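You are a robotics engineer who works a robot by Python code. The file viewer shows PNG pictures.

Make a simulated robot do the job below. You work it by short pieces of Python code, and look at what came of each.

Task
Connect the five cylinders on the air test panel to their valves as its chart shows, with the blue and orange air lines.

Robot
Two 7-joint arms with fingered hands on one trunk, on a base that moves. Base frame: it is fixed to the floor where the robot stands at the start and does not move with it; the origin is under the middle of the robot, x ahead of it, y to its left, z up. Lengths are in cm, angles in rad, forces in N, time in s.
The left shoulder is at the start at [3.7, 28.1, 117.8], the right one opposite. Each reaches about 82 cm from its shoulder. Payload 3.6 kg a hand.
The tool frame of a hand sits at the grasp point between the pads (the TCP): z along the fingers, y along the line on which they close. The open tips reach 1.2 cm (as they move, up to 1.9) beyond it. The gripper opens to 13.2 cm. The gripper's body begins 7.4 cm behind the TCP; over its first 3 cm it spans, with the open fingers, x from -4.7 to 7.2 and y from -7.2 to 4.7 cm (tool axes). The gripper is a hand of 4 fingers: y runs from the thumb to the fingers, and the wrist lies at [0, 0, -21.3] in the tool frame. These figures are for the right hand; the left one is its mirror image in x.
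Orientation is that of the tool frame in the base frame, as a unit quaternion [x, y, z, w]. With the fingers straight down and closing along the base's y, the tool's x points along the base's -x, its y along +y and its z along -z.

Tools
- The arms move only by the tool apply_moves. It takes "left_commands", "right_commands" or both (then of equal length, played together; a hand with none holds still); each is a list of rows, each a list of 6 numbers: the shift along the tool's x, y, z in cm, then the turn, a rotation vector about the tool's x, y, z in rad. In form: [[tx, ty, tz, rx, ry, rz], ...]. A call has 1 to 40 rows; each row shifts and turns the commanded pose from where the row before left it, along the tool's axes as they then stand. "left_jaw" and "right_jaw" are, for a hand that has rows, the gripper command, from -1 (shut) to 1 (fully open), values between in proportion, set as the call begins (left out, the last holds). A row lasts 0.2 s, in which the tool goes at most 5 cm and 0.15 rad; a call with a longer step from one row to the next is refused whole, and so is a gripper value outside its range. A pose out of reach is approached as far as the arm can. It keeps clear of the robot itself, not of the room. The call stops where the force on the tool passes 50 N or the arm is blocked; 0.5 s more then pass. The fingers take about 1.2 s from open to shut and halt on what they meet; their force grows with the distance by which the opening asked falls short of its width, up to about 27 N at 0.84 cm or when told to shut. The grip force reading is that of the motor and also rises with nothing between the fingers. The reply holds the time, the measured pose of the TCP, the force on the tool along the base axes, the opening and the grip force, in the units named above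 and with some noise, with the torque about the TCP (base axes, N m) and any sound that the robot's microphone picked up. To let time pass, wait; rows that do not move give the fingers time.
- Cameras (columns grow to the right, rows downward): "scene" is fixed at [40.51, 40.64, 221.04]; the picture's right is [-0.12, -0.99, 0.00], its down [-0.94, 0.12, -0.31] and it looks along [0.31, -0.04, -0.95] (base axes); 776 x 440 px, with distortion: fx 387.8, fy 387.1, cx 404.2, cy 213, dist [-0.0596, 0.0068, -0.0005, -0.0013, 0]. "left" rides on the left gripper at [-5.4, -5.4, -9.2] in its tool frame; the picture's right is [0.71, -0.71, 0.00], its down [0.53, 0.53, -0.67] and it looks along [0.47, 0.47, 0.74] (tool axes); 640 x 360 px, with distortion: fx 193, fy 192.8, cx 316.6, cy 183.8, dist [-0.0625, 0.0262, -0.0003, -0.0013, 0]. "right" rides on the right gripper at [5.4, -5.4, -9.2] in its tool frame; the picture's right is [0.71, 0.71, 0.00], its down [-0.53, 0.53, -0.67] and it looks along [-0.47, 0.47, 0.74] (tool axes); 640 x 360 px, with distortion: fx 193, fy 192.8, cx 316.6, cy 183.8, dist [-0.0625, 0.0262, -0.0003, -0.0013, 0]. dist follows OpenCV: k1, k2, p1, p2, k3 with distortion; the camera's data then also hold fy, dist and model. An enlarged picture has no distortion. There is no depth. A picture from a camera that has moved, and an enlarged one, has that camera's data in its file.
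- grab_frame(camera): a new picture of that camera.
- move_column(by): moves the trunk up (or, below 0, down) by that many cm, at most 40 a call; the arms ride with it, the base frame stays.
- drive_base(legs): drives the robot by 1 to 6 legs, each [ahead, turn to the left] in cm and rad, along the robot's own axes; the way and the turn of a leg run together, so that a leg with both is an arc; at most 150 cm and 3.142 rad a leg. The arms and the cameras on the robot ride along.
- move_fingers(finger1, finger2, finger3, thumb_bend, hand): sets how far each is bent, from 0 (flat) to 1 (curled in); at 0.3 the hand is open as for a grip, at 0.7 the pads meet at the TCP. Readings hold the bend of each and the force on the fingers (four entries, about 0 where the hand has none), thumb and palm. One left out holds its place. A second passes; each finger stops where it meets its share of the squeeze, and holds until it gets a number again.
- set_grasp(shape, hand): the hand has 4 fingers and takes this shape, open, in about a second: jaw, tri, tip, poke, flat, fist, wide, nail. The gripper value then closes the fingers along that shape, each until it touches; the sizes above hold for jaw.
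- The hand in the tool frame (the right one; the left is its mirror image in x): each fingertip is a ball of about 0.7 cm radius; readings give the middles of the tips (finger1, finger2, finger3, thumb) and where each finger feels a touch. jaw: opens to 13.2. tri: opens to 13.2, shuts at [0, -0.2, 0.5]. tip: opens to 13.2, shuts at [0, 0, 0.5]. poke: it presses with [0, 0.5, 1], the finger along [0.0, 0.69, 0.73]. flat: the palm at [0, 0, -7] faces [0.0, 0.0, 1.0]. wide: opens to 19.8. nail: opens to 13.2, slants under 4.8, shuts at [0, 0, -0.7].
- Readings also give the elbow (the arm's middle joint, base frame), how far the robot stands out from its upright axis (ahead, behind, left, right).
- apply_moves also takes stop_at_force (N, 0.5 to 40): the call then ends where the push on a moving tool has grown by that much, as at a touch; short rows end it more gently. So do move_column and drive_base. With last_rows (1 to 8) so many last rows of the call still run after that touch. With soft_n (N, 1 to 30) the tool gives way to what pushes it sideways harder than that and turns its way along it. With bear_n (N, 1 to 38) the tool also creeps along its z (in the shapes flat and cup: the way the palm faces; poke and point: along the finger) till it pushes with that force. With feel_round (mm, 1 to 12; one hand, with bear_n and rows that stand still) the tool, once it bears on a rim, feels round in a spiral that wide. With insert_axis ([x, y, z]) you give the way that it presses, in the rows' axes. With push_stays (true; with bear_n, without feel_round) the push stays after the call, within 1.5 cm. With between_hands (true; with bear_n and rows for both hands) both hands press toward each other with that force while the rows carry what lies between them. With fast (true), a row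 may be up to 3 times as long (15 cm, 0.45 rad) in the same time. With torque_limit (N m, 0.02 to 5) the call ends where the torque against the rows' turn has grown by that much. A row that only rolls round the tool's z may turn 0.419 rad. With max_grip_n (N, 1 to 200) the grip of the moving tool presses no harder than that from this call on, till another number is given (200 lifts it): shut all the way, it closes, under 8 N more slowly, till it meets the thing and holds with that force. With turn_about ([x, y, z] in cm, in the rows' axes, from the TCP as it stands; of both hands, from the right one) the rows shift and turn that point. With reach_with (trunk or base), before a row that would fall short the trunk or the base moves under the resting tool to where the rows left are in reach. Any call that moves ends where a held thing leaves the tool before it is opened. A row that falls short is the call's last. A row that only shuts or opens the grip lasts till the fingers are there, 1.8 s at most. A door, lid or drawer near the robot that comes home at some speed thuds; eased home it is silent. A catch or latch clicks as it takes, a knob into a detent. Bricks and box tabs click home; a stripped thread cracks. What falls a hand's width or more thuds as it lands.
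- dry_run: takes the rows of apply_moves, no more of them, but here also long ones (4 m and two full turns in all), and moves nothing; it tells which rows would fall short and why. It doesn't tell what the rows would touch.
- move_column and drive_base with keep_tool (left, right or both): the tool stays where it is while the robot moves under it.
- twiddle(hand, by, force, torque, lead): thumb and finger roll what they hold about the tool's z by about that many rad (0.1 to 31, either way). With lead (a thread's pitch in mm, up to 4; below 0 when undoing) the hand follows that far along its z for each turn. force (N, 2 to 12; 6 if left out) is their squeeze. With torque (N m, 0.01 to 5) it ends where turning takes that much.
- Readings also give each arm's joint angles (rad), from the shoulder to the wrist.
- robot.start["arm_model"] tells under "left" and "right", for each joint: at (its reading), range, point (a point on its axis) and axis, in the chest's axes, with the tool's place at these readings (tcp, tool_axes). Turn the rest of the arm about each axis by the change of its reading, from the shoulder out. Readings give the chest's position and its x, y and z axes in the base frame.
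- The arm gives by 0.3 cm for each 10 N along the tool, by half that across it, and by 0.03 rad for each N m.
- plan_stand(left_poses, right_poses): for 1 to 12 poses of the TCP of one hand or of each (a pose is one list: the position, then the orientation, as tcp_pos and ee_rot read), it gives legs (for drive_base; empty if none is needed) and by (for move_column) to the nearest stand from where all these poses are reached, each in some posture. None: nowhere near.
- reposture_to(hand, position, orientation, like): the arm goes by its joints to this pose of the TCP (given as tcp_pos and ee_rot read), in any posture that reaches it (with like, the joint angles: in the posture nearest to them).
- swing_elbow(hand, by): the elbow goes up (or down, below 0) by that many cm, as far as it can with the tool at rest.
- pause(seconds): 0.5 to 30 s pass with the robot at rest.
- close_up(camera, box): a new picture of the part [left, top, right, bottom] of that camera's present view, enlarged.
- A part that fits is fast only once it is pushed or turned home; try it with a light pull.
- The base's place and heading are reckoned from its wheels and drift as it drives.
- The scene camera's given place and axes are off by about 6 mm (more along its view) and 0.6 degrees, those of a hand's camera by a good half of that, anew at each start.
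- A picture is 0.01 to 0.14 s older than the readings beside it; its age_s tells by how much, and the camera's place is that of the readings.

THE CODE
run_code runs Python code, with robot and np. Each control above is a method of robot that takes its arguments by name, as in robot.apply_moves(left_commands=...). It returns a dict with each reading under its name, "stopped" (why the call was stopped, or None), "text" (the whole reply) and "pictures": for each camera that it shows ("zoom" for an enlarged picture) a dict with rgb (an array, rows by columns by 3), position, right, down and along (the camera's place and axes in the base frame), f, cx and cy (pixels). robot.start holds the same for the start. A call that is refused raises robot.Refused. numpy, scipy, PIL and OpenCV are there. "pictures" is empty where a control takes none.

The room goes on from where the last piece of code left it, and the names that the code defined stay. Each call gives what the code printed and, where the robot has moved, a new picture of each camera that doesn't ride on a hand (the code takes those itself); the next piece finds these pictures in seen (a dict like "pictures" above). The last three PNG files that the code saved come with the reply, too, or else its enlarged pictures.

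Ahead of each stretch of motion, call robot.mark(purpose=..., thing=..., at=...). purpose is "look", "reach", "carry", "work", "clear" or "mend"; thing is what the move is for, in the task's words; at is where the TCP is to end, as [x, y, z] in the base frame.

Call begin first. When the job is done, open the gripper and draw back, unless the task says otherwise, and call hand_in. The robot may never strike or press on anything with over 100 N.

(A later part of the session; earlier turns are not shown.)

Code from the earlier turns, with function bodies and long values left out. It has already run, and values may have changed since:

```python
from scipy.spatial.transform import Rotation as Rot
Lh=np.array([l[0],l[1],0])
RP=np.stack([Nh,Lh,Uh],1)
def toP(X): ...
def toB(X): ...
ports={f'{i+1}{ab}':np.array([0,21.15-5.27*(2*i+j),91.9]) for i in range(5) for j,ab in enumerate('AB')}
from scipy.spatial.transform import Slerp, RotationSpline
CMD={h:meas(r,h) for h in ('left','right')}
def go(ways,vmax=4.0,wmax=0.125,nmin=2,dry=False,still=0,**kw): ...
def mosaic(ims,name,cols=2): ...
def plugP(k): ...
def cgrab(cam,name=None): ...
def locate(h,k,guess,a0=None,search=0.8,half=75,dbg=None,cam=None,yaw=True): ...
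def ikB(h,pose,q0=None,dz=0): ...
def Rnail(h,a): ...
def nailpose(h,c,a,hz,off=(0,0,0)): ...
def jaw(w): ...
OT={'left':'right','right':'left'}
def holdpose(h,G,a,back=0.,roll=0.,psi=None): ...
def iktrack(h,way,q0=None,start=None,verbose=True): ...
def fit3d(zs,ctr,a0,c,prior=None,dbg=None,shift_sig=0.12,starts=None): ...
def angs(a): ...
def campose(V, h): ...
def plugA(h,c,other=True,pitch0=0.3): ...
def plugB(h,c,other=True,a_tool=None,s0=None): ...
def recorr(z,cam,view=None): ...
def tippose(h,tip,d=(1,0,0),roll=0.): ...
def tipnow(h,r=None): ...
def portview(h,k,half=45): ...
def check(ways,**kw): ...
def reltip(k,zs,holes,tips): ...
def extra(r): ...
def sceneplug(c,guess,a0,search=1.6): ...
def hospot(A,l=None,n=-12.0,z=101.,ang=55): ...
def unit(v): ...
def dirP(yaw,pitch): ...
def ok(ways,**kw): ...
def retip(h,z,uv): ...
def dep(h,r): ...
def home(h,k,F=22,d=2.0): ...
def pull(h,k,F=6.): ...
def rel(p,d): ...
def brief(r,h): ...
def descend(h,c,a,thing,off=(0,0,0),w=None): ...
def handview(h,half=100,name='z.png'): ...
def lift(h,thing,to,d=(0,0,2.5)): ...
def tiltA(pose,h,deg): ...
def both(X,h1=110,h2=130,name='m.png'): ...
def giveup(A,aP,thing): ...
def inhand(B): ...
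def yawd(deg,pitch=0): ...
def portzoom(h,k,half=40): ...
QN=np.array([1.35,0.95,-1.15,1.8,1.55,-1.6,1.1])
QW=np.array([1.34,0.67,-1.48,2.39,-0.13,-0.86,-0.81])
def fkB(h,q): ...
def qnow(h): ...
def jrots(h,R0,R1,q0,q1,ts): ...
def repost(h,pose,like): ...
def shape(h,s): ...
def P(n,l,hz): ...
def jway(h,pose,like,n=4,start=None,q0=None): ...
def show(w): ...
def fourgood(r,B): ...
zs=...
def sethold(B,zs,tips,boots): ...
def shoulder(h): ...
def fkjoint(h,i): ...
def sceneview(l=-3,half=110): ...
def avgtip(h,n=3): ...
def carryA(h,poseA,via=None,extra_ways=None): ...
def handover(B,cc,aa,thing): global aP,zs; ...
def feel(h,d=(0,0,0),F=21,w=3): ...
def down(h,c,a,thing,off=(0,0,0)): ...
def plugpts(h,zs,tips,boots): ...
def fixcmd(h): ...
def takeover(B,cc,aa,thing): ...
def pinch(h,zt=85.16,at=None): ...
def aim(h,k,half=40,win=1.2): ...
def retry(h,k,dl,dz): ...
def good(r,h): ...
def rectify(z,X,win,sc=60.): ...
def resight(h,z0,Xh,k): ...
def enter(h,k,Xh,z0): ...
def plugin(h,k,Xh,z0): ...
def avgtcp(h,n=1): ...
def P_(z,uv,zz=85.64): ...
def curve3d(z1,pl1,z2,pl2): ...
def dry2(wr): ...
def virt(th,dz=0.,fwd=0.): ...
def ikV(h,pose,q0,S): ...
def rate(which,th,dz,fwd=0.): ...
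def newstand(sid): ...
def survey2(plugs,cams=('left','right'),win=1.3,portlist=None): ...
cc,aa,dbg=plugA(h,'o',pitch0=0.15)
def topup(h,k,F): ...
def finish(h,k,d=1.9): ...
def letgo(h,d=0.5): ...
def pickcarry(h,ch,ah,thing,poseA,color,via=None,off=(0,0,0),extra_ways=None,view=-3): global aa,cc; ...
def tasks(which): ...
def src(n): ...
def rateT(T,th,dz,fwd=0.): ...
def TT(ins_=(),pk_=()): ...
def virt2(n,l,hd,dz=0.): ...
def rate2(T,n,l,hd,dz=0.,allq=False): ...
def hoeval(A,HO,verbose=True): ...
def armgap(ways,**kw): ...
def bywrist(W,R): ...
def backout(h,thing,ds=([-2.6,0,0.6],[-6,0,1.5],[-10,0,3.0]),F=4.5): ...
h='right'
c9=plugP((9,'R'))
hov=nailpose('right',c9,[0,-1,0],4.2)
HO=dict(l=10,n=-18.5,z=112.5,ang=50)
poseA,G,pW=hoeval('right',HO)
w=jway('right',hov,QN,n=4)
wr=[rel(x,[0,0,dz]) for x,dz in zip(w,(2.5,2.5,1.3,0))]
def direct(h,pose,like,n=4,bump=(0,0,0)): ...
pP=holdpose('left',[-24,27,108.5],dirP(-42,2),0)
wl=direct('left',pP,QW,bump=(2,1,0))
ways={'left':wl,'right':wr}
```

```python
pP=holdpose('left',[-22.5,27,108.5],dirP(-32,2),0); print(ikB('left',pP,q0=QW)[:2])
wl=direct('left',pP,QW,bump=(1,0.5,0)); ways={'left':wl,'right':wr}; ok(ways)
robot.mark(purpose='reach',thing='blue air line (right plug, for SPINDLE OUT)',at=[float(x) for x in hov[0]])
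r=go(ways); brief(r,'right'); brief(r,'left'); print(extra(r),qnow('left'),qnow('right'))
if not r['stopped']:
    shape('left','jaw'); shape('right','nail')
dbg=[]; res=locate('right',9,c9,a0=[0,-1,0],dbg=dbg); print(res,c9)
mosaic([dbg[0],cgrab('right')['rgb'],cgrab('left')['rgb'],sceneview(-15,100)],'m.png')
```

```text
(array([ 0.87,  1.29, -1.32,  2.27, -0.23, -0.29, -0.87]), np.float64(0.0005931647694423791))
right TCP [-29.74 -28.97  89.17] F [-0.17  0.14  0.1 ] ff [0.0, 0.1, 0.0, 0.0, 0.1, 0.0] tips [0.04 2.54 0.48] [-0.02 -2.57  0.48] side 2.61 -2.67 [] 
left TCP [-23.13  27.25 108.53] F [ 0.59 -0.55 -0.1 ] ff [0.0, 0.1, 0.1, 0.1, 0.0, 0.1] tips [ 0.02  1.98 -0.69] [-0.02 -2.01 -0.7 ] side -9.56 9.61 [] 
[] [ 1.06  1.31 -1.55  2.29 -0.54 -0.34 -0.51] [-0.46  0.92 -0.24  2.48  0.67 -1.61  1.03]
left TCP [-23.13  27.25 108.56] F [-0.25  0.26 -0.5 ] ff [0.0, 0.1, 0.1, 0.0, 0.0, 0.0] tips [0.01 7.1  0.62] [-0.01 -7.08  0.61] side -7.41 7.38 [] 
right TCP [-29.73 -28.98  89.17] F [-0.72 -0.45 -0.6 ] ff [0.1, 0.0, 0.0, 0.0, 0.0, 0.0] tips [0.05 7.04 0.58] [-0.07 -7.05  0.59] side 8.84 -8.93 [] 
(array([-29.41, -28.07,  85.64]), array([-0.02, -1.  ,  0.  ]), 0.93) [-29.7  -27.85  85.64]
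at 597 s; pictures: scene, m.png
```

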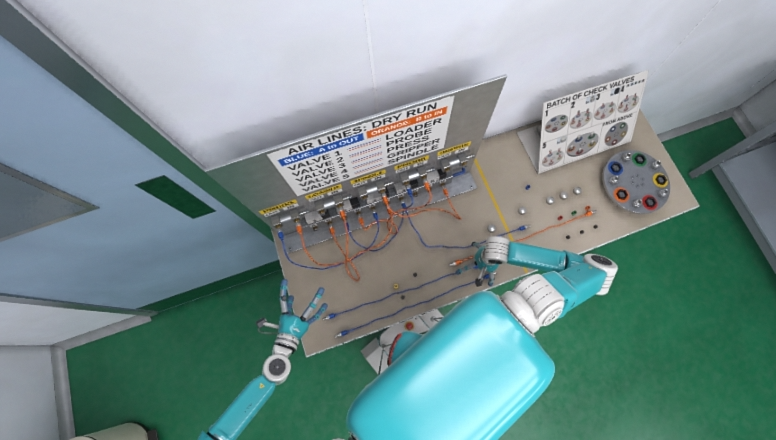

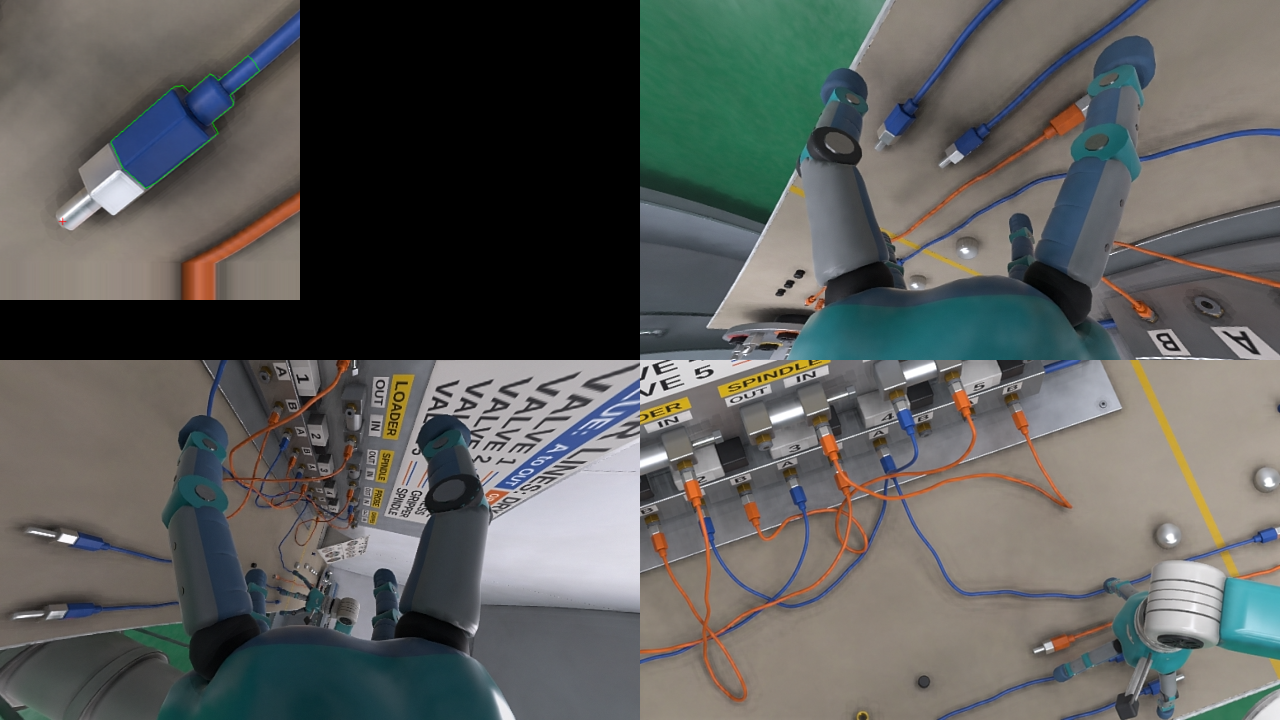

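```python
ch,ah,_=res
r=go({'right':[nailpose('right',ch,ah,2.7)]},vmax=0.35,right_jaw=jaw(2.3)); brief(r,'right')
dbg=[]; res=locate('right',9,ch,a0=ah,dbg=dbg); print(res)
def leanpose(h,p,yaw,lean,tilt=0.):
    R=RP@Rnail(h,dirP(yaw,0)); R=Rot.from_rotvec(Lh*np.radians(lean)).as_matrix()@R
    return tiltA((toB(p),R),h,tilt)
wA=[leanpose('right',[-29.4,-25.5,93],-90,12,2),leanpose('right',[-29.4,-16.5,102.5],-90,19,4),leanpose('right',[-29.3,-4,112.5],-88,11,6),leanpose('right',[-25.5,7,116],-74,3,8),poseA]
pW=holdpose('left',G,dirP(-50,2),12.5); sb=Slerp([0,1],Rot.from_matrix([CMD['left'][1],pW[1]]))
p0=toP(CMD['left'][0]); p1=toP(pW[0]); print(p0,p1)
wB=[(toB(p0+(p1-p0)*np.array(t)),sb(t[2]).as_matrix()) for t in ([0.05,0,0.05],[0.25,0,0.25],[0.55,0.05,0.55],[0.85,0.3,0.85])]+[pW]
ways={'right':wA,'left':wB}; print(check(ways,vmax=3.0)); iktrack('right',wA); iktrack('left',wB); print(armgap(ways,vmax=3.0))
mosaic([dbg[0],cgrab('right')['rgb']],'m.png')
```

```text
right TCP [-29.47 -29.14  87.69] F [-1.26 -0.12 -1.2 ] ff [0.0, 0.0, 0.0, 0.1, 0.1, 0.0] tips [ 0.07  2.12 -0.59] [-0.01 -2.63 -0.74] side 9.61 -9.25 [] 
(array([-29.52, -28.07,  85.64]), array([-0.02, -1.  ,  0.  ]), 0.93)
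[-22.94  27.27 108.69] [-27.36  20.56 117.37]
every row is in reach
right err 0.00 min|q6| 1.68 [-0.22  0.88 -0.22  2.44  1.   -1.87  1.13] elbow [-40.36 -50.28 109.1 ]
right err 0.01 min|q6| 1.95 [ 0.3   0.84 -0.4   2.47  1.46 -2.01  1.65] elbow [-27.24 -43.42 109.84]
right err 0.00 min|q6| 2.01 [ 0.92  0.58 -0.63  2.38  1.61 -2.01  2.11] elbow [-16.04 -27.92 116.57]
right err 0.00 min|q6| 1.98 [ 1.19  0.39 -0.73  2.01  1.46 -1.98  1.78] elbow [-14.86 -18.74 121.75]
right err 0.00 min|q6| 1.88 [ 1.21  0.4  -0.82  1.72  1.37 -1.88  1.08] elbow [-14.65 -18.81 122.36]
left err 0.00 min|q6| 0.31 [ 1.06  1.32 -1.54  2.28 -0.54 -0.31 -0.5 ] elbow [-58.12  56.79 129.09]
left err 0.00 min|q6| 0.21 [ 1.07  1.37 -1.51  2.3  -0.55 -0.21 -0.48] elbow [-59.39  57.04 130.31]
left err 0.01 min|q6| 0.06 [ 1.08  1.44 -1.43  2.32 -0.55 -0.06 -0.46] elbow [-61.02  57.22 131.74]
left err 0.00 min|q6| 0.01 [ 1.15  1.47 -1.43  2.36 -0.53  0.04 -0.44] elbow [-61.32  57.15 133.35]
left err 0.01 min|q6| 0.03 [ 1.39  1.39 -1.65  2.43 -0.46 -0.1  -0.45] elbow [-57.49  56.3  135.77]
[48.3 47.1 45.1 43.1 41.1 39.1 37.1 35.2 33.3 31.5 29.7 27.8 25.9 23.8 20.9 17.9 15.4 13.5 11.5  9.7  8.8  8.4]
at 599 s; pictures: scene, m.png
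```

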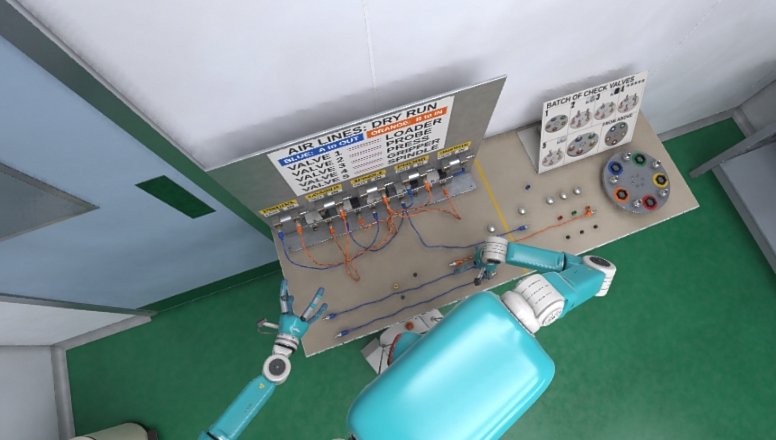

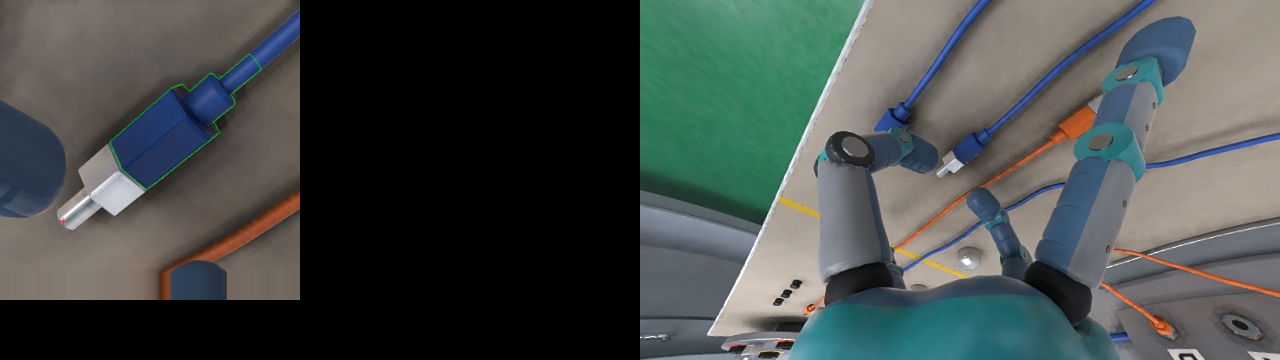

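```python
def pickcarry2(h,ch,ah,thing,ways,color,off=(0,0,0),view=-3,dl=(0,0,2.5),kw={}):
    global cc,aa
    ok(ways,vmax=3.0)
    r=down(h,ch,ah,thing,off); ims=[handview(h,name=None)['rgb']]; done=False
    if max(r[h+'_finger forces'])<1.5:
        r=pinch(h,at=toP(nailpose(h,ch,ah,0,off)[0])); ims.append(handview(h,name=None)['rgb'])
        if good(r,h):
            r=lift(h,thing,ways[h][-1],d=dl); ims.append(handview(h,name=None)['rgb'])
            if good(r,h):
                ok(ways,vmax=3.0); r=go(ways,vmax=3.0,**kw); brief(r,h); print(extra(r))
                cc,aa,dbg=plugA(h,color,pitch0=0.2); ims=dbg+[cgrab(OT[h])['rgb'],sceneview(view)]; done=True
    mosaic(ims,'m.png'); return done
pW=(pW[0],Rot.from_euler('z',10,degrees=True).as_matrix()@pW[1]); pW=rel(pW,[0.5,0,-1]); sb=Slerp([0,1],Rot.from_matrix([CMD['left'][1],pW[1]])); p1=toP(pW[0])
wB=[(toB(p0+(p1-p0)*np.array(t)),sb(t[2]).as_matrix()) for t in ([0.05,0.02,0.05],[0.25,0.1,0.25],[0.55,0.2,0.55],[0.85,0.4,0.85])]+[pW]
iktrack('left',wB)
ch,ah,_=res
done=pickcarry2('right',ch,ah,'blue air line (right plug, for SPINDLE OUT)',{'right':wA,'left':wB},'b',view=5,kw=dict(left_jaw=jaw(4.8))); print(done)
```

```text
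left err 0.00 min|q6| 0.33 [ 1.07  1.31 -1.55  2.29 -0.53 -0.33 -0.51] elbow [-57.91  56.75 129.08]
left err 0.00 min|q6| 0.31 [ 1.11  1.35 -1.57  2.33 -0.5  -0.31 -0.52] elbow [-58.34  56.87 130.4 ]
left err 0.00 min|q6| 0.27 [ 1.18  1.4  -1.58  2.39 -0.46 -0.27 -0.52] elbow [-59.18  56.96 132.37]
left err 0.01 min|q6| 0.26 [ 1.28  1.43 -1.63  2.45 -0.4  -0.26 -0.54] elbow [-59.46  56.84 134.34]
left err 0.13 min|q6| 0.33 [ 1.42  1.34 -1.72  2.51 -0.31 -0.4  -0.57] elbow [-55.92  55.97 135.53]
right TCP [-29.72 -29.18  85.38] F [ 0.08 -0.53  0.6 ] ff [0.0, 0.0, 0.0, 0.1, 0.3, 0.1] tips [ 0.06  1.81 -0.73] [ 0.1  -1.81 -0.73] side 9.69 -9.44 [] 
tcp [-29.5  -29.41  85.21] move [-0.04  0.06 -0.05]
right TCP [-29.61 -29.22  85.46] F [-0.67 -1.59  3.3 ] ff [0.0, 5.4, 1.5, 0.0, 5.1, 0.0] tips [-0.03  1.13 -0.62] [ 0.04 -0.97 -0.6 ] side 8.94 -8.5 [] 
[None, [-0.08, 0.63, -0.35], [-8.56, 0.03, 0.39], [-0.1, -0.57, -0.28]]
right TCP [-29.62 -29.23  87.78] F [ 0.01  0.51 -0.9 ] ff [0.0, 5.4, 0.0, 0.0, 5.2, 0.0] tips [-0.03  1.13 -0.62] [ 0.04 -0.97 -0.6 ] side 8.65 -7.96 [] 
[None, [0.0, 0.7, -0.3], None, [-0.1, -0.63, -0.33]]
right TCP [-18.56  10.21 112.64] F [-0.02 -0.1  -0.4 ] ff [0.0, 5.4, 0.1, 0.0, 5.2, 0.1] tips [-0.03  1.13 -0.62] [ 0.04 -0.97 -0.6 ] side 8.65 -7.96 [] 
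[]
A-held: centre [-19.34  11.03 113.06] yaw/pitch [-51.25  -2.19] q 4.31 shift [ 0.04 -0.01] pinch at s=1.94
True
at 611 s; pictures: scene, m.png
```

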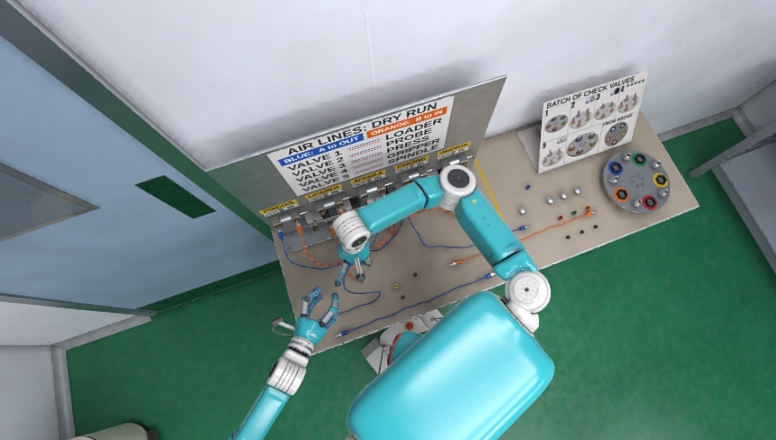

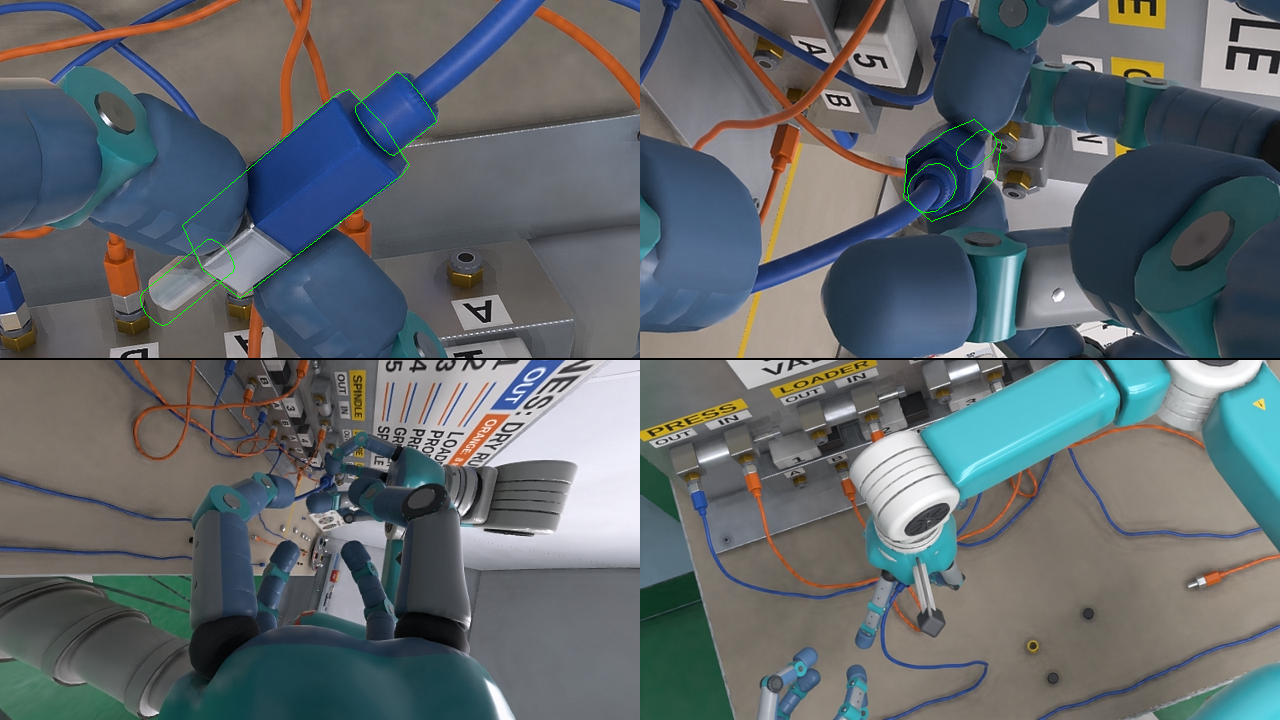

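```python
print(handover('left',cc,aa,'blue air line (plug for SPINDLE OUT)')); print(qnow('left'),qnow('right'))
```

```text
pre-grasp error [-0.06 -0.14 -0.02]
left TCP [-19.81  11.64 113.19] F [ 1.22  0.85 -0.4 ] ff [0.0, 0.0, 0.0, 0.1, 0.0, 0.0] tips [0.01 2.45 0.5 ] [-0.01 -2.36  0.48] side -2.37 2.35 [] 
right TCP [-18.55  10.21 112.63] F [ 0.58 -1.05 -0.6 ] ff [0.0, 5.4, 0.1, 0.1, 5.5, 0.0] tips [-0.03  1.13 -0.62] [ 0.04 -0.97 -0.6 ] side 8.65 -7.96 [] 
left TCP [-19.87  11.57 113.44] F [0.58 0.28 1.1 ] ff [11.5, 10.8, 8.0, 0.0, 12.0, 0.0] tips [-0.01  1.14  0.56] [ 0.02 -1.08  0.55] side -1.41 0.74 [] 
right TCP [-18.56  10.22 112.59] F [-0.28  0.58 -2.8 ] ff [0.0, 5.7, 0.0, 0.1, 4.8, 0.2] tips [ 0.    1.24 -0.53] [ 0.04 -0.97 -0.6 ] side 8.65 -7.96 [] 
[[-1.41, 0.04, 0.52], [-0.01, 1.14, 0.56], [0.74, -0.01, 0.49], [0.02, -1.08, 0.55]]
left TCP [-19.94  11.56 113.29] F [-0.32  0.38  0.8 ] ff [11.8, 10.6, 7.0, 0.0, 10.5, 0.1] tips [-0.01  1.14  0.56] [-0.03 -1.11  0.49] side -1.36 0.74 [] 
right TCP [-15.97   6.96 119.67] F [-0.19 -0.37 -0.3 ] ff [0.0, 0.0, 0.1, 0.1, 0.1, 0.0] tips [-0.01  2.02 -0.76] [-0.04 -1.94 -0.61] side 9.09 -9.67 [] 
True
[ 0.81  0.73 -0.87  2.18  0.99 -0.73 -2.18] [ 1.49  0.66 -0.97  1.72  1.71 -1.72  1.05]
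at 618 s; pictures: scene, m.png
```

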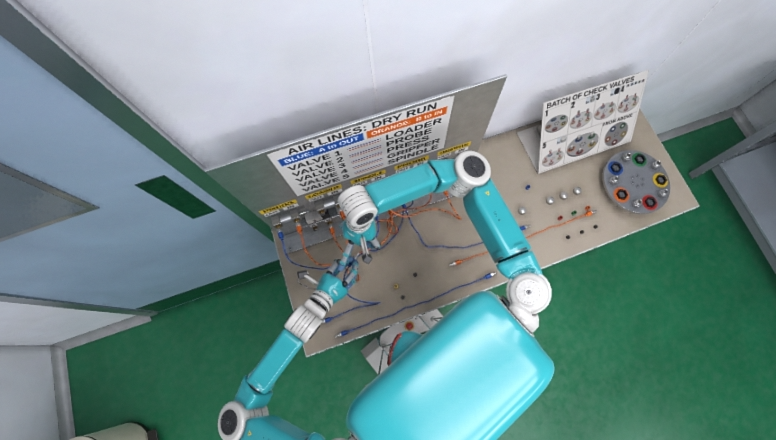

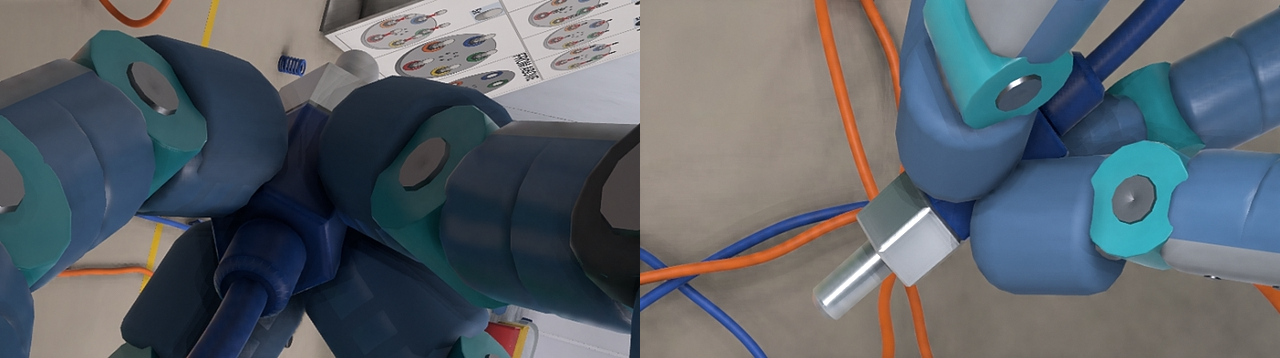

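```python
h='left'; k='SPINDLE_OUT'
ims=sethold(h,zs,[(358,71),(186,305)],[(246,292),(448,70)])
wl=[tippose(h,[-16.5,8.5,112.8],yawd(-48,-2)),tippose(h,[-11.5,5.5,111],yawd(-32,-1)),tippose(h,[-6,2.8,107.3],yawd(-12,0)),tippose(h,ports[k]+[-2,0,0])]
pP=holdpose('right',[-20,-11,104.5],dirP(78,2),0); print(ikB('right',pP,q0=QW)[:2])
wr=direct('right',pP,QW,bump=(0,-4,2)); print([toP(x[0]).round(1) for x in wr])
ways={'left':wl,'right':wr}; print(check(ways,vmax=3.2)); iktrack('left',wl); iktrack('right',wr); print(armgap(ways,vmax=3.2))
print(check({h:wl+[tippose(h,ports[k]+[2.5,0,0])]}))
mosaic(ims,'m.png')
```

```text
tip [-17.45   8.82 112.47] yaw/pitch [-51.97  -7.76] tool tip [ 0.41 -0.61  3.74] a [ 0.21 -0.19  0.96] shift [ 0.15 -0.1  -0.15] res 0.5
(array([ 0.45,  1.62, -1.28,  2.4 , -1.79, -0.27,  0.41]), np.float64(0.0008116221379778041))
[array([-17.1,  -0.5, 117.2]), array([-18.1,  -6.3, 114.1]), array([-19.1,  -9.7, 109.8]), array([-20.1, -11.5, 104.7])]
right hand would fall short: row 8, 9, 10, 11, 12, 13, 14, 15, 16, 17, 18, 19, 20, 21, 22, 23, 24, 25, 26, 27, 28, 29, 30 (row 8: joint 4, 6 at its end (1 is at the shoulder); short by 0.9 cm and 0.087 rad; another posture of the arm reaches the last pose; with reach_with the robot looks for a place from which the rows are in reach)
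left err 0.00 min|q6| 0.69 [ 0.7   0.66 -0.84  2.18  0.82 -0.69 -2.13] elbow [-50.36  47.45 111.58]
left err 0.01 min|q6| 0.79 [ 0.58  0.3  -0.83  2.08  0.27 -0.92 -1.93] elbow [-48.94  37.68 105.02]
left err 0.01 min|q6| 0.96 [ 0.48 -0.08 -0.88  1.77 -0.35 -0.98 -1.71] elbow [-48.98  25.82 102.37]
left err 0.01 min|q6| 0.97 [ 0.52 -0.28 -0.86  1.42 -0.68 -0.97 -1.45] elbow [-47.31  19.89 104.14]
right err 0.18 min|q6| 1.67 [ 1.28  0.8  -1.01  2.51  0.91 -1.9   1.4 ] elbow [-12.77 -29.33 127.91]
right err 4.72 min|q6| 1.16 [ 2.3  -0.4  -2.57  2.51  0.87 -1.77  2.86] elbow [-35.65   3.81 138.78]
right err 10.79 min|q6| 1.88 [ 2.12 -0.4  -2.57  2.51  0.8  -2.01  2.03] elbow [-33.15   3.58 135.18]
right err 17.05 min|q6| 1.91 [ 2.04 -0.4  -2.57  2.51  0.48 -1.91  0.86] elbow [-32.16   3.34 133.31]
[ 5.1  5.6  6.1  6.7  7.3  7.9  8.5  9.   9.3  9.5  9.6  9.8  9.9 10.  10.2 10.   9.7  9.3  8.9  8.6  8.3  8.   7.9  7.9  7.8  7.8  7.7  7.7  7.7  7.7  7.7]
every row is in reach
at 618 s; pictures: scene, m.png
```

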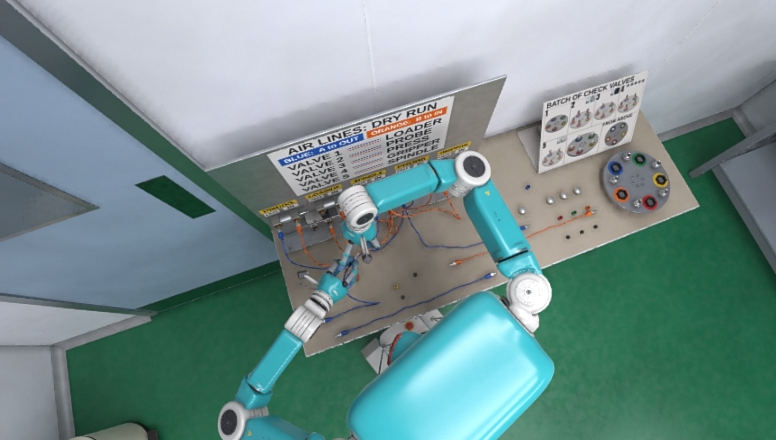

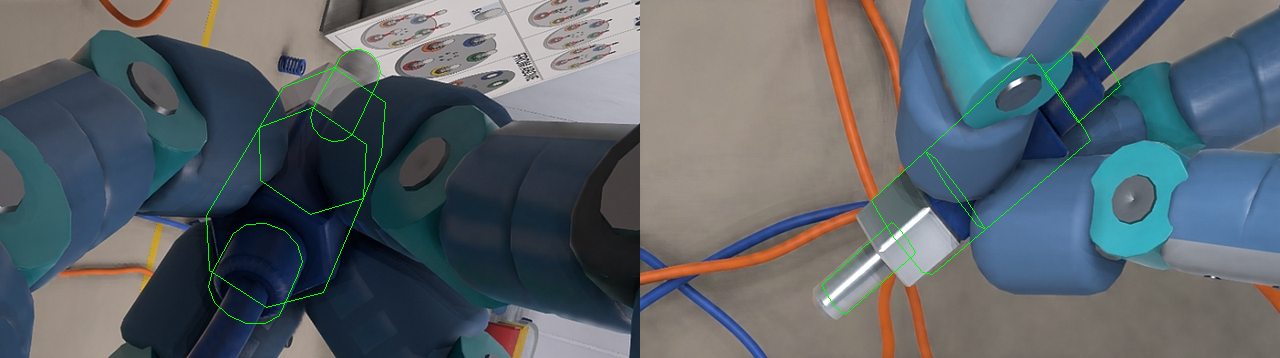

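```python
pP=holdpose('right',[-17,-10,106],dirP(62,2),0)
QR=np.array([1.2,1.2,-1.9,2.35,-0.7,-0.9,-0.3]); print(ikB('right',pP,q0=QR)[:2])
wr=jway('right',pP,QR,n=4); print([toP(x[0]).round(1) for x in wr],[toP(x[0]-x[1]@[0,0,21.3]).round(1) for x in wr])
ways={'left':wl,'right':wr}; print(check(ways,vmax=3.2)); iktrack('right',wr); print(armgap(ways,vmax=3.2))
```

```text
(array([ 1.11,  1.55, -2.02,  2.51, -1.04, -0.69, -0.19]), np.float64(0.0014640371541360267))
[array([ -2. ,   1.5, 112.8]), array([  2.8,  -4.1, 110.8]), array([ -3.3,  -7.4, 108.4]), array([-17.2, -10.5, 106.2])] [array([-13. ,  -1.5, 130.8]), array([-14.3, -10.2, 121.8]), array([-19.1, -19.8, 115.6]), array([-26.6, -28.1, 113.5])]
every row is in reach
right err 0.00 min|q6| 1.48 [ 1.37  0.88 -1.21  1.92  1.01 -1.48  0.73] elbow [-12.79 -30.46 130.8 ]
right err 0.00 min|q6| 1.21 [ 1.27  1.1  -1.47  2.12  0.33 -1.21  0.41] elbow [-14.83 -37.88 130.15]
right err 0.00 min|q6| 0.94 [ 1.15  1.33 -1.7   2.31 -0.34 -0.94  0.08] elbow [-18.71 -44.76 130.29]
right err 0.04 min|q6| 0.66 [ 1.03  1.56 -1.93  2.51 -1.02 -0.66 -0.22] elbow [-24.07 -50.33 131.86]
[ 5.4  6.6  8.5  8.6  9.   9.8 10.9 11.6 11.8 11.8 11.7 11.4 11.1 10.7 10.2  9.5  8.9  8.5  8.2  8.1  7.3  6.9  6.3  5.4  5.   5.3  5.6]
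at 618 s; pictures: scene
```

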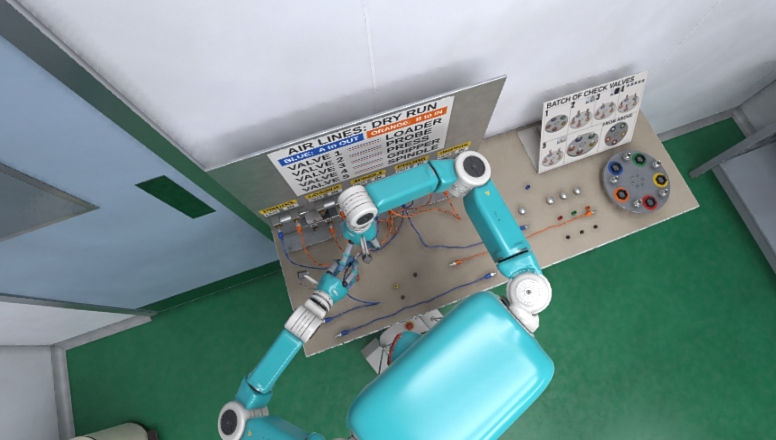

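```python
def swingroll(R0,R1,ts,k=0,tr=None):
    Q=Rot.align_vectors([R1[:,2]],[R0[:,2]])[0]; res=Rot.from_matrix((Q.as_matrix()@R0).T@R1).as_rotvec()[2]+2*np.pi*k
    tr=ts if tr is None else tr
    return [Rot.from_rotvec(Q.as_rotvec()*t).as_matrix()@R0@Rot.from_euler('z',res*u).as_matrix() for t,u in zip(ts,tr)],res
pP=holdpose('right',[-20,-11,104.5],dirP(78,2),0)
for kk in (0,-1,1):
    Rs,res=swingroll(CMD['right'][1],pP[1],[0.25,0.5,0.75,1],kk)
    if abs(res)>4.5: continue
    wr=[bywrist(W,R) for W,R in zip(([-17,-6,136],[-18.3,-18,128],[-20,-27,120]),Rs)]+[pP]
    print(kk,res,[toP(x[0]).round(1) for x in wr]); ways={'left':wl,'right':wr}; print(check(ways,vmax=3.2)); iktrack('right',wr); print(armgap(ways,vmax=3.2))
```

```text
0 -3.094293671358577 [array([-17.3,   1.9, 116.2]), array([-17. ,  -5. , 111.2]), array([-17.1, -10. , 107.4]), array([-20.1, -11.5, 104.7])]
every row is in reach
right err 0.00 min|q6| 1.47 [ 1.21  0.92 -0.85  2.14  1.55 -1.47  0.34] elbow [-13.54 -33.62 128.01]
right err 0.01 min|q6| 1.00 [ 0.78  1.3  -0.76  2.4   1.39 -1.   -0.6 ] elbow [-20.71 -46.77 125.93]
right err 0.02 min|q6| 0.31 [ 0.46  1.6  -0.86  2.43  1.31 -0.31 -1.62] elbow [-27.77 -53.08 129.84]
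right err 0.01 min|q6| 0.01 [-0.02  1.51 -0.71  2.39  0.61  0.08 -2.02] elbow [-32.6  -55.36 125.35]
[5.  5.  5.1 5.3 5.5 5.8 6.2 6.7 7.  7.3 7.6 7.9 8.2 8.5 8.7 9.  9.3 9.5 9.2 8.9 8.5 8.1 7.9 7.7 7.6 7.5 7.6 7.6 7.7]
1 3.188891635821009 [array([-17.3,   1.9, 116.2]), array([-17. ,  -5. , 111.2]), array([-17.1, -10. , 107.4]), array([-20.1, -11.5, 104.7])]
every row is in reach
right err 0.00 min|q6| 1.44 [ 1.23  0.94 -0.88  2.14  1.57 -1.44  1.91] elbow [-13.53 -33.8  128.71]
right err 0.00 min|q6| 1.03 [ 0.75  1.27 -0.71  2.4   1.39 -1.03  2.53] elbow [-20.81 -46.67 124.92]
right err 0.00 min|q6| 0.48 [ 0.19  1.47 -0.52  2.42  1.38 -0.48  2.99] elbow [-29.51 -53.8  125.35]
right err 0.09 min|q6| 0.23 [-0.27  1.29 -0.35  2.37  1.83 -0.23  2.98] elbow [-37.31 -55.76 119.64]
[5.  5.  5.1 5.3 5.5 5.8 6.1 6.6 7.  7.3 7.6 7.8 8.1 8.3 8.6 8.9 9.2 9.5 9.5 9.1 8.8 8.4 8.1 7.9 7.7 7.6 7.5 7.6 7.6 7.7]
at 618 s; pictures: scene
```

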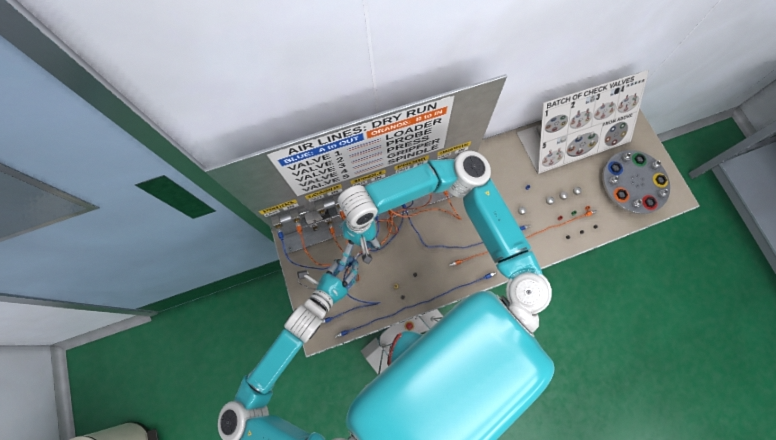

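```python
Rs,res=swingroll(CMD['right'][1],pP[1],[0.13,0.27,0.42,0.55],0)
wr=[bywrist(W,R) for W,R in zip(([-16.5,-1,139],[-17,-9,136],[-17.8,-17,132.5],[-18.5,-23,129]),Rs)]
ways={'left':wl,'right':wr}; ok(ways,vmax=3.0); print([toP(x[0]).round(1) for x in wr],armgap(ways,vmax=3.0))
robot.mark(purpose='carry',thing='blue air line to SPINDLE OUT',at=[float(x) for x in tippose(h,ports[k]+[1.3,0,0])[0]])
r=go(ways,vmax=3.0); brief(r,h); brief(r,'right'); print(extra(r),qnow(h),qnow('right'))
Xh,Tp,z,im,d=aim(h,k); print(Xh-ports[k],Tp)
mosaic([z['rgb'],im,cgrab(h)['rgb'],sceneview(5,90)],'m.png')
```

```text
[array([-17.6,   4.3, 118.4]), array([-17.2,  -0.6, 116.4]), array([-17. ,  -5.5, 114.6]), array([-16.8,  -9.1, 112.9])] [4.9 4.9 5.  5.1 5.4 5.4 5.4 5.5 5.8 5.4 5.  4.8 4.7 4.9 5.1 5.4 5.5]
left TCP [ -6.04   1.4  104.93] F [0.21 0.47 0.6 ] ff [14.9, 12.1, 5.5, 0.1, 10.8, 0.0] tips [-0.01  1.14  0.56] [-0.03 -1.11  0.49] side -1.36 0.74 [] 
right TCP [-16.82  -8.96 112.95] F [0.16 0.68 0.6 ] ff [0.0, 0.2, 0.0, 0.0, 0.1, 0.1] tips [-0.01  2.02 -0.76] [-0.04 -1.94 -0.61] side 9.56 -9.67 [] 
[] [ 0.76 -0.12 -1.09  1.44 -0.51 -1.15 -1.17] [ 0.56  1.47 -0.52  2.44  1.54 -0.89 -0.92]
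hole - nominal [0.   0.03 0.13] sd [0. 0. 0.] score 0.95 tip - hole [-2.15 -0.15 -0.01] model tip px [294. 261.]
[0.   0.03 0.13] [ -2.12   1.65 104.66]
at 622 s; pictures: scene, m.png
```

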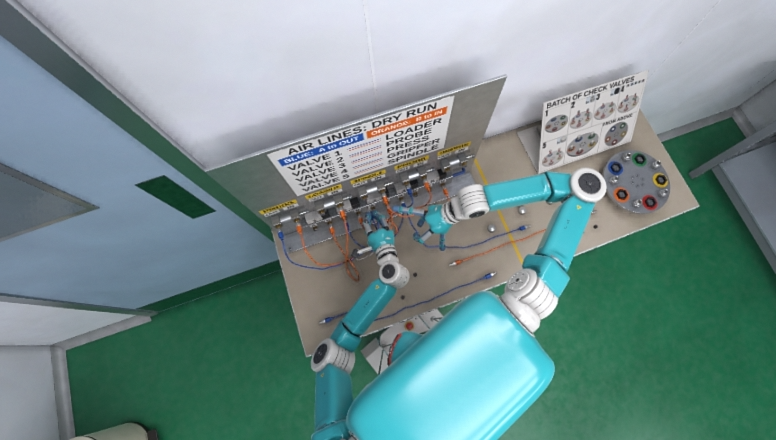

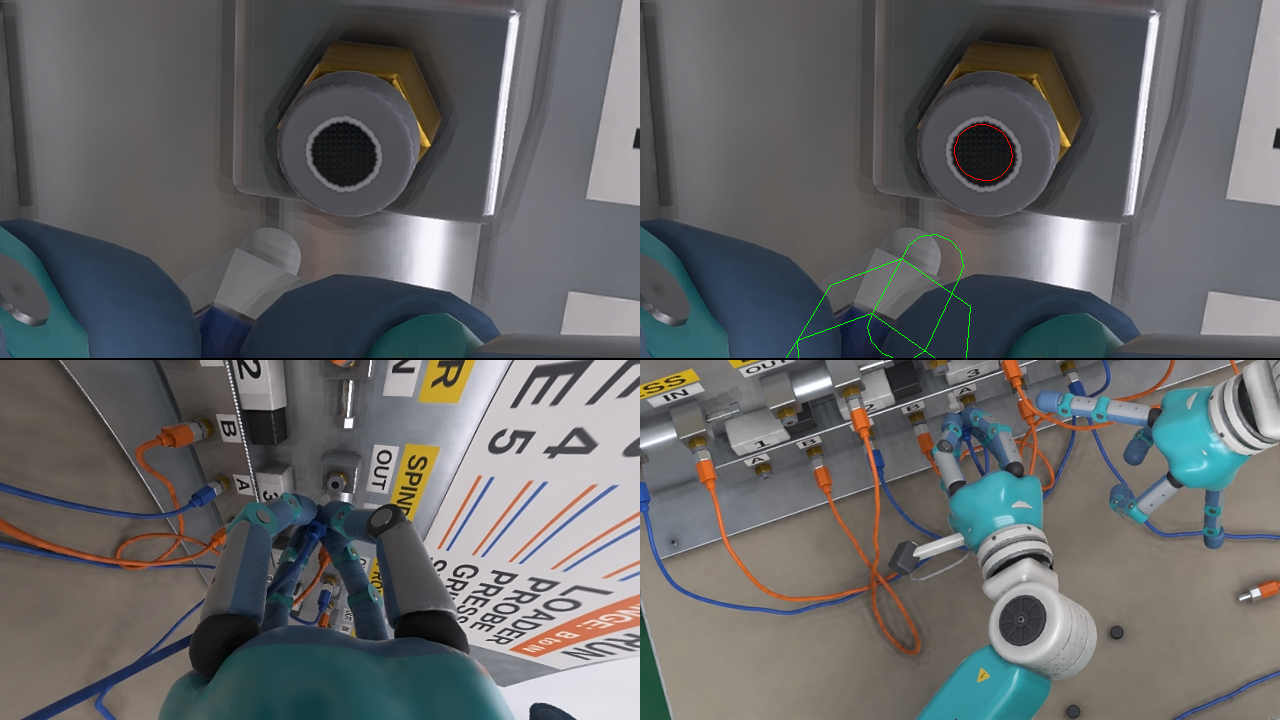

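```python
retip(h,z,(271,256)); done,ims=plugin(h,k,Xh,z); print(done); mosaic(ims+[cgrab(h)['rgb'],cgrab('right')['rgb']],'m.png')
```

```text
tip moved by [-0.03  0.04 -0.22]
tip-mouth [-0.54 -0.01 -0.03] F [ 0.37 -0.19  0.  ] stop None []
resight [ 0.   -0.05 -0.17] score 0.91 err [-0.55 -0.04  0.1 ]
tip-mouth [ 0.62 -0.08 -0.09] F [-3.45  0.17 -1.1 ] stop stopped in row 6 (left hand): the force on the tool changed by as much as was asked; the commanded pose now lies on the row's line, as far along as the tool got []
tip-mouth [ 1.33 -0.08  0.01] F [-20.07   2.82   0.3 ] stop None ['heard: snap']
tip-mouth [1.14 0.15 0.02] F [ 8.31 -1.79  0.1 ] stop None []
DONE ['1B', '2A', '2B', '3A', '3B', '4A', '5B', 'LOADER_IN', 'PRESS_IN', 'PRESS_OUT', 'PROBE_IN', 'PROBE_OUT', 'SPINDLE_IN', 'SPINDLE_OUT']
True
at 629 s; pictures: scene, m.png
```

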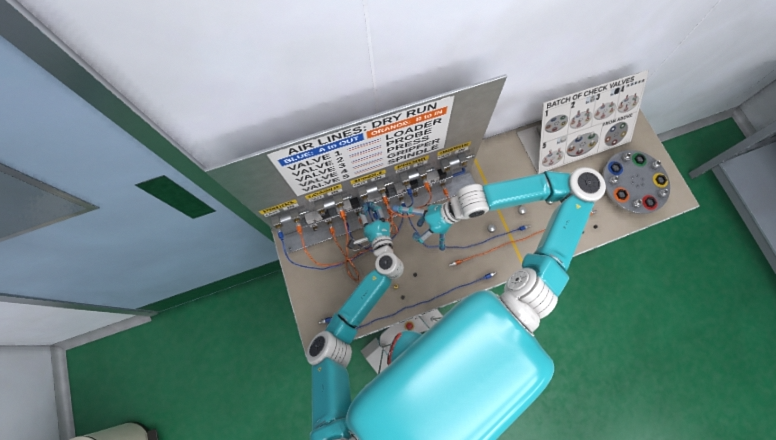

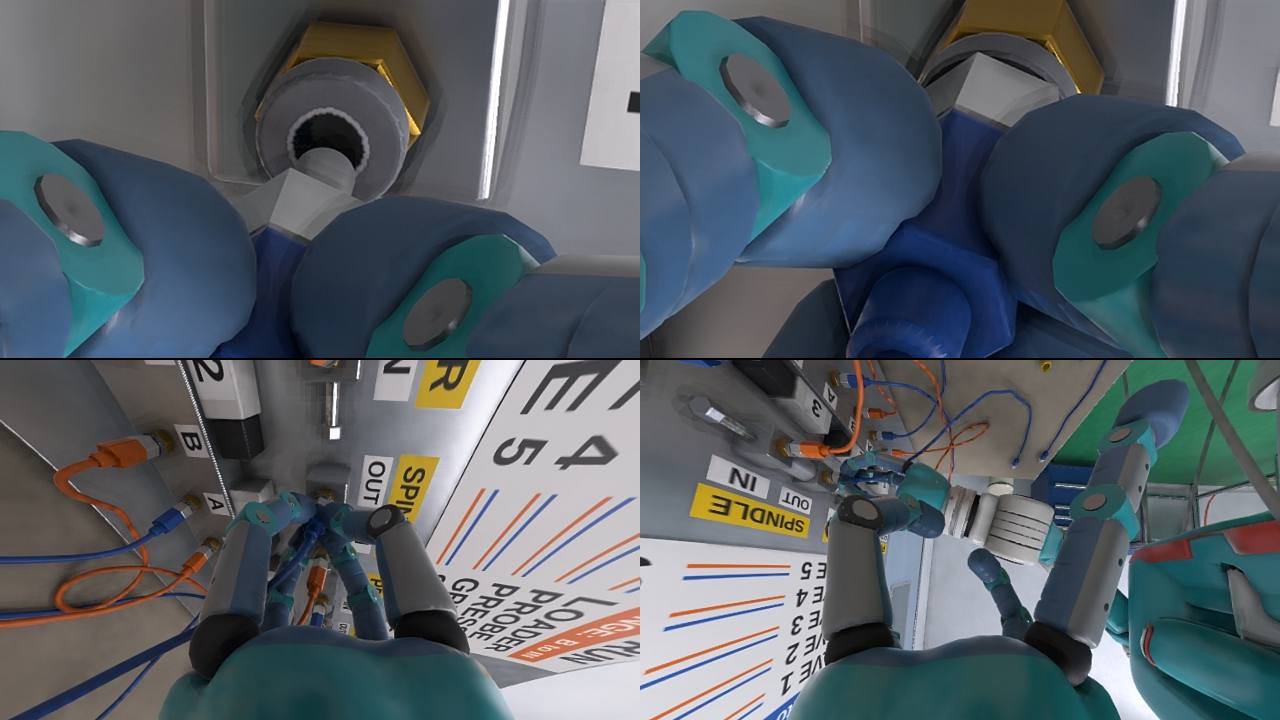

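```python
r=backout('left','blue air line in SPINDLE OUT',ds=([-2.6,0,1.2],[-4.5,0.5,3.5],[-6.5,1.5,5.5]))
fixcmd('left')
c9=plugP((9,'L')); hov=nailpose('left',c9,[0,1,0],4.2); print(c9,ikB('left',hov,q0=QN)[:2])
w=jway('left',hov,QN,n=4); print([toP(x[0]).round(1) for x in w],check({'left':w})); iktrack('left',w)
cs,as_,ims=sceneplug('b',c9,[0,1,0])
mosaic([cgrab('left')['rgb'],sceneview(10,90)],'m.png')
```

```text
left TCP [ -2.44   1.64 105.04] F [ 0.68 -0.16  0.  ] ff [0.0, 0.1, 0.0, 0.0, 0.0, 0.1] tips [-0.01  2.43  0.54] [-0.06 -2.38  0.45] side -2.63 2.19 [] 
left TCP [ -8.92   2.99 110.41] F [ 1.07 -0.24  0.  ] ff [0.0, 0.0, 0.0, 0.0, 0.1, 0.0] tips [0.05 2.63 0.56] [ 0.01 -2.52  0.49] side -2.63 2.65 [] 
[]
left cmd offset [0.22 0.02 0.19]
[-28.72  25.09  85.64] (array([ 1.13,  0.74, -1.56,  1.88,  1.17, -1.23,  1.07]), np.float64(9.52085949247301e-06))
[array([-10.9,   6.1, 101.9]), array([-15. ,  12. ,  94.6]), array([-21.2,  19.5,  90.1]), array([-28.7,  26.4,  89.2])] every row is in reach
left err 0.00 min|q6| 1.23 [ 0.58  0.01 -0.96  1.74 -0.21 -1.23 -1.03] elbow [-46.87  28.75 103.74]
left err 0.00 min|q6| 1.27 [ 0.38 -0.01 -0.74  1.77 -0.03 -1.4  -0.85] elbow [-51.76  27.51 100.91]
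left err 0.00 min|q6| 1.45 [ 0.24 -0.09 -0.47  1.8  -0.02 -1.71 -0.56] elbow [-54.84  24.79  99.67]
left err 0.02 min|q6| 1.76 [ 0.17 -0.34 -0.07  1.84 -0.36 -2.01 -0.34] elbow [-54.74  18.1  100.73]
scene fit [-29.46  26.82  85.64] [-0.  1.  0.] 0.88
at 634 s; pictures: scene, m.png
```

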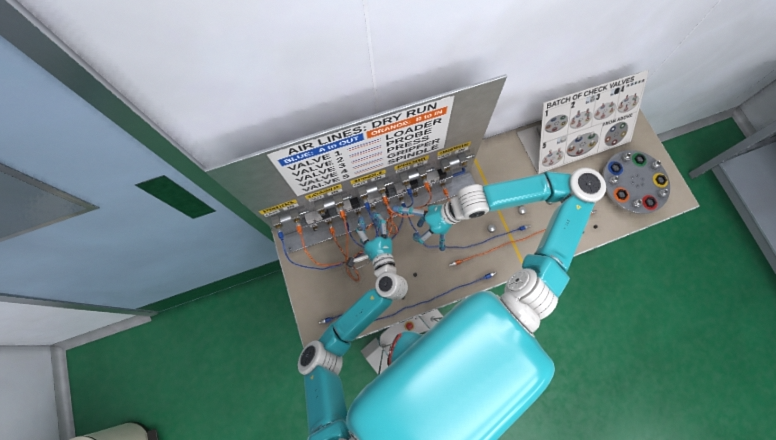

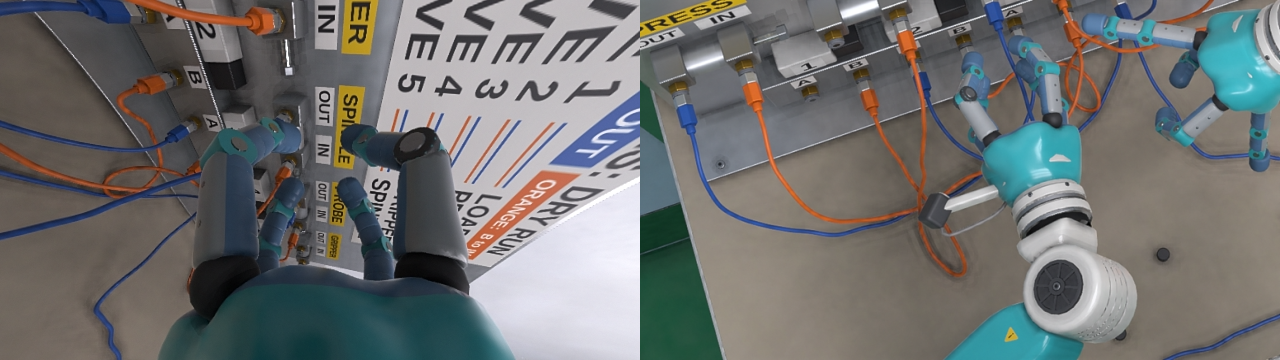

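```python
hov=nailpose('left',cs,as_,5.0,off=(0.3,-0.3,0))
w=jway('left',hov,QN,n=4)
mid=(toB([-21,14,105.5]),w[0][1])
sl=Slerp([0,1],Rot.from_matrix([CMD['left'][1],mid[1]]))
wl=[(toB([-14,8,109.5]),sl(0.5).as_matrix()),mid]
print(check({'left':wl})); q=iktrack('left',wl)
w2=jway('left',hov,QN,n=8,start=mid,q0=q); print([toP(x[0]).round(1) for x in w2])
print(toP(mid[0]-mid[1]@[0,0,21.3]))
```

```text
every row is in reach
left err 0.00 min|q6| 1.35 [ 0.65  0.1  -1.02  2.   -0.31 -1.43 -1.19] elbow [-45.84  31.5  104.92]
left err 0.00 min|q6| 1.44 [ 0.41  0.28 -0.94  2.28 -0.16 -1.44 -1.12] elbow [-53.8   35.94 101.78]
[array([-21.7,  11.9, 102.4]), array([-22.8,  11.2,  99.2]), array([-24.1,  12. ,  96.1]), array([-25.3,  13.9,  93.4]), array([-26.5,  16.7,  91.3]), array([-27.6,  20.2,  90. ]), array([-28.5,  24. ,  89.6]), array([-29.2,  27.8,  90. ])]
[-39.27  15.57 116.34]
at 634 s; pictures: scene
```

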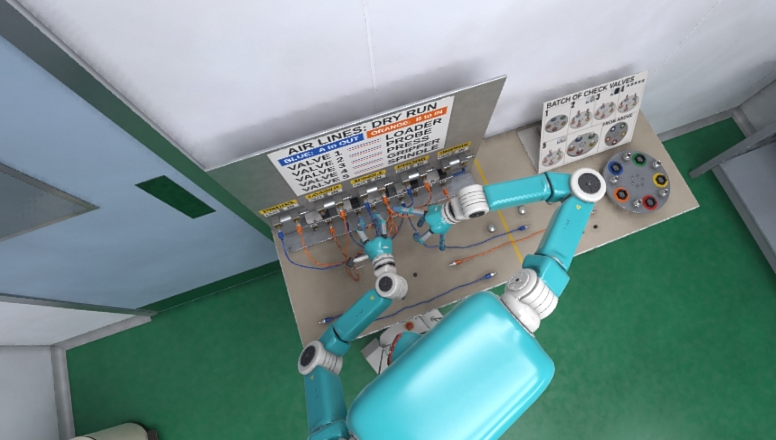

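```python
robot.mark(purpose='reach',thing='blue air line (free plug, for valve 5 A)',at=[float(x) for x in hov[0]])
r=go({'left':wl}); brief(r,'left')
if not r['stopped']:
    r=repost('left',hov,QN)
    shape('left','nail'); shape('right','jaw')
dbg=[]; res=locate('left',9,cs,a0=as_,search=1.2,dbg=dbg); print(res)
mosaic([dbg[0],cgrab('left')['rgb'],cgrab('right')['rgb'],sceneview(5,100)],'m.png')
```

```text
left TCP [-21.1   14.12 105.44] F [ 0.7   0.35 -0.6 ] ff [0.0, 0.0, 0.0, 0.1, 0.0, 0.0] tips [0.05 2.63 0.56] [ 0.01 -2.52  0.49] side -2.63 2.65 [] 
left reposture err 0.08 [ 1.11  0.8  -1.52  1.92  1.18 -1.25  1.04] elbow [-45.49  49.67 121.56] None
left TCP [-29.16  27.83  90.01] F [ 0.29 -0.99 -0.5 ] ff [0.1, 0.0, 0.0, 0.0, 0.0, 0.0] tips [0.08 7.27 0.59] [-0.09 -7.37  0.56] side -9.38 9.24 [] 
right TCP [-16.9   -9.08 112.88] F [ 0.03 -0.31 -0.3 ] ff [0.0, 0.0, 0.0, 0.0, 0.0, 0.0] tips [0.04 7.08 0.61] [ 0.09 -7.18  0.61] side 6.9 -7.34 [] 
(array([-29.34,  26.66,  85.64]), array([0.01, 1.  , 0.  ]), 0.92)
at 640 s; pictures: scene, m.png
```

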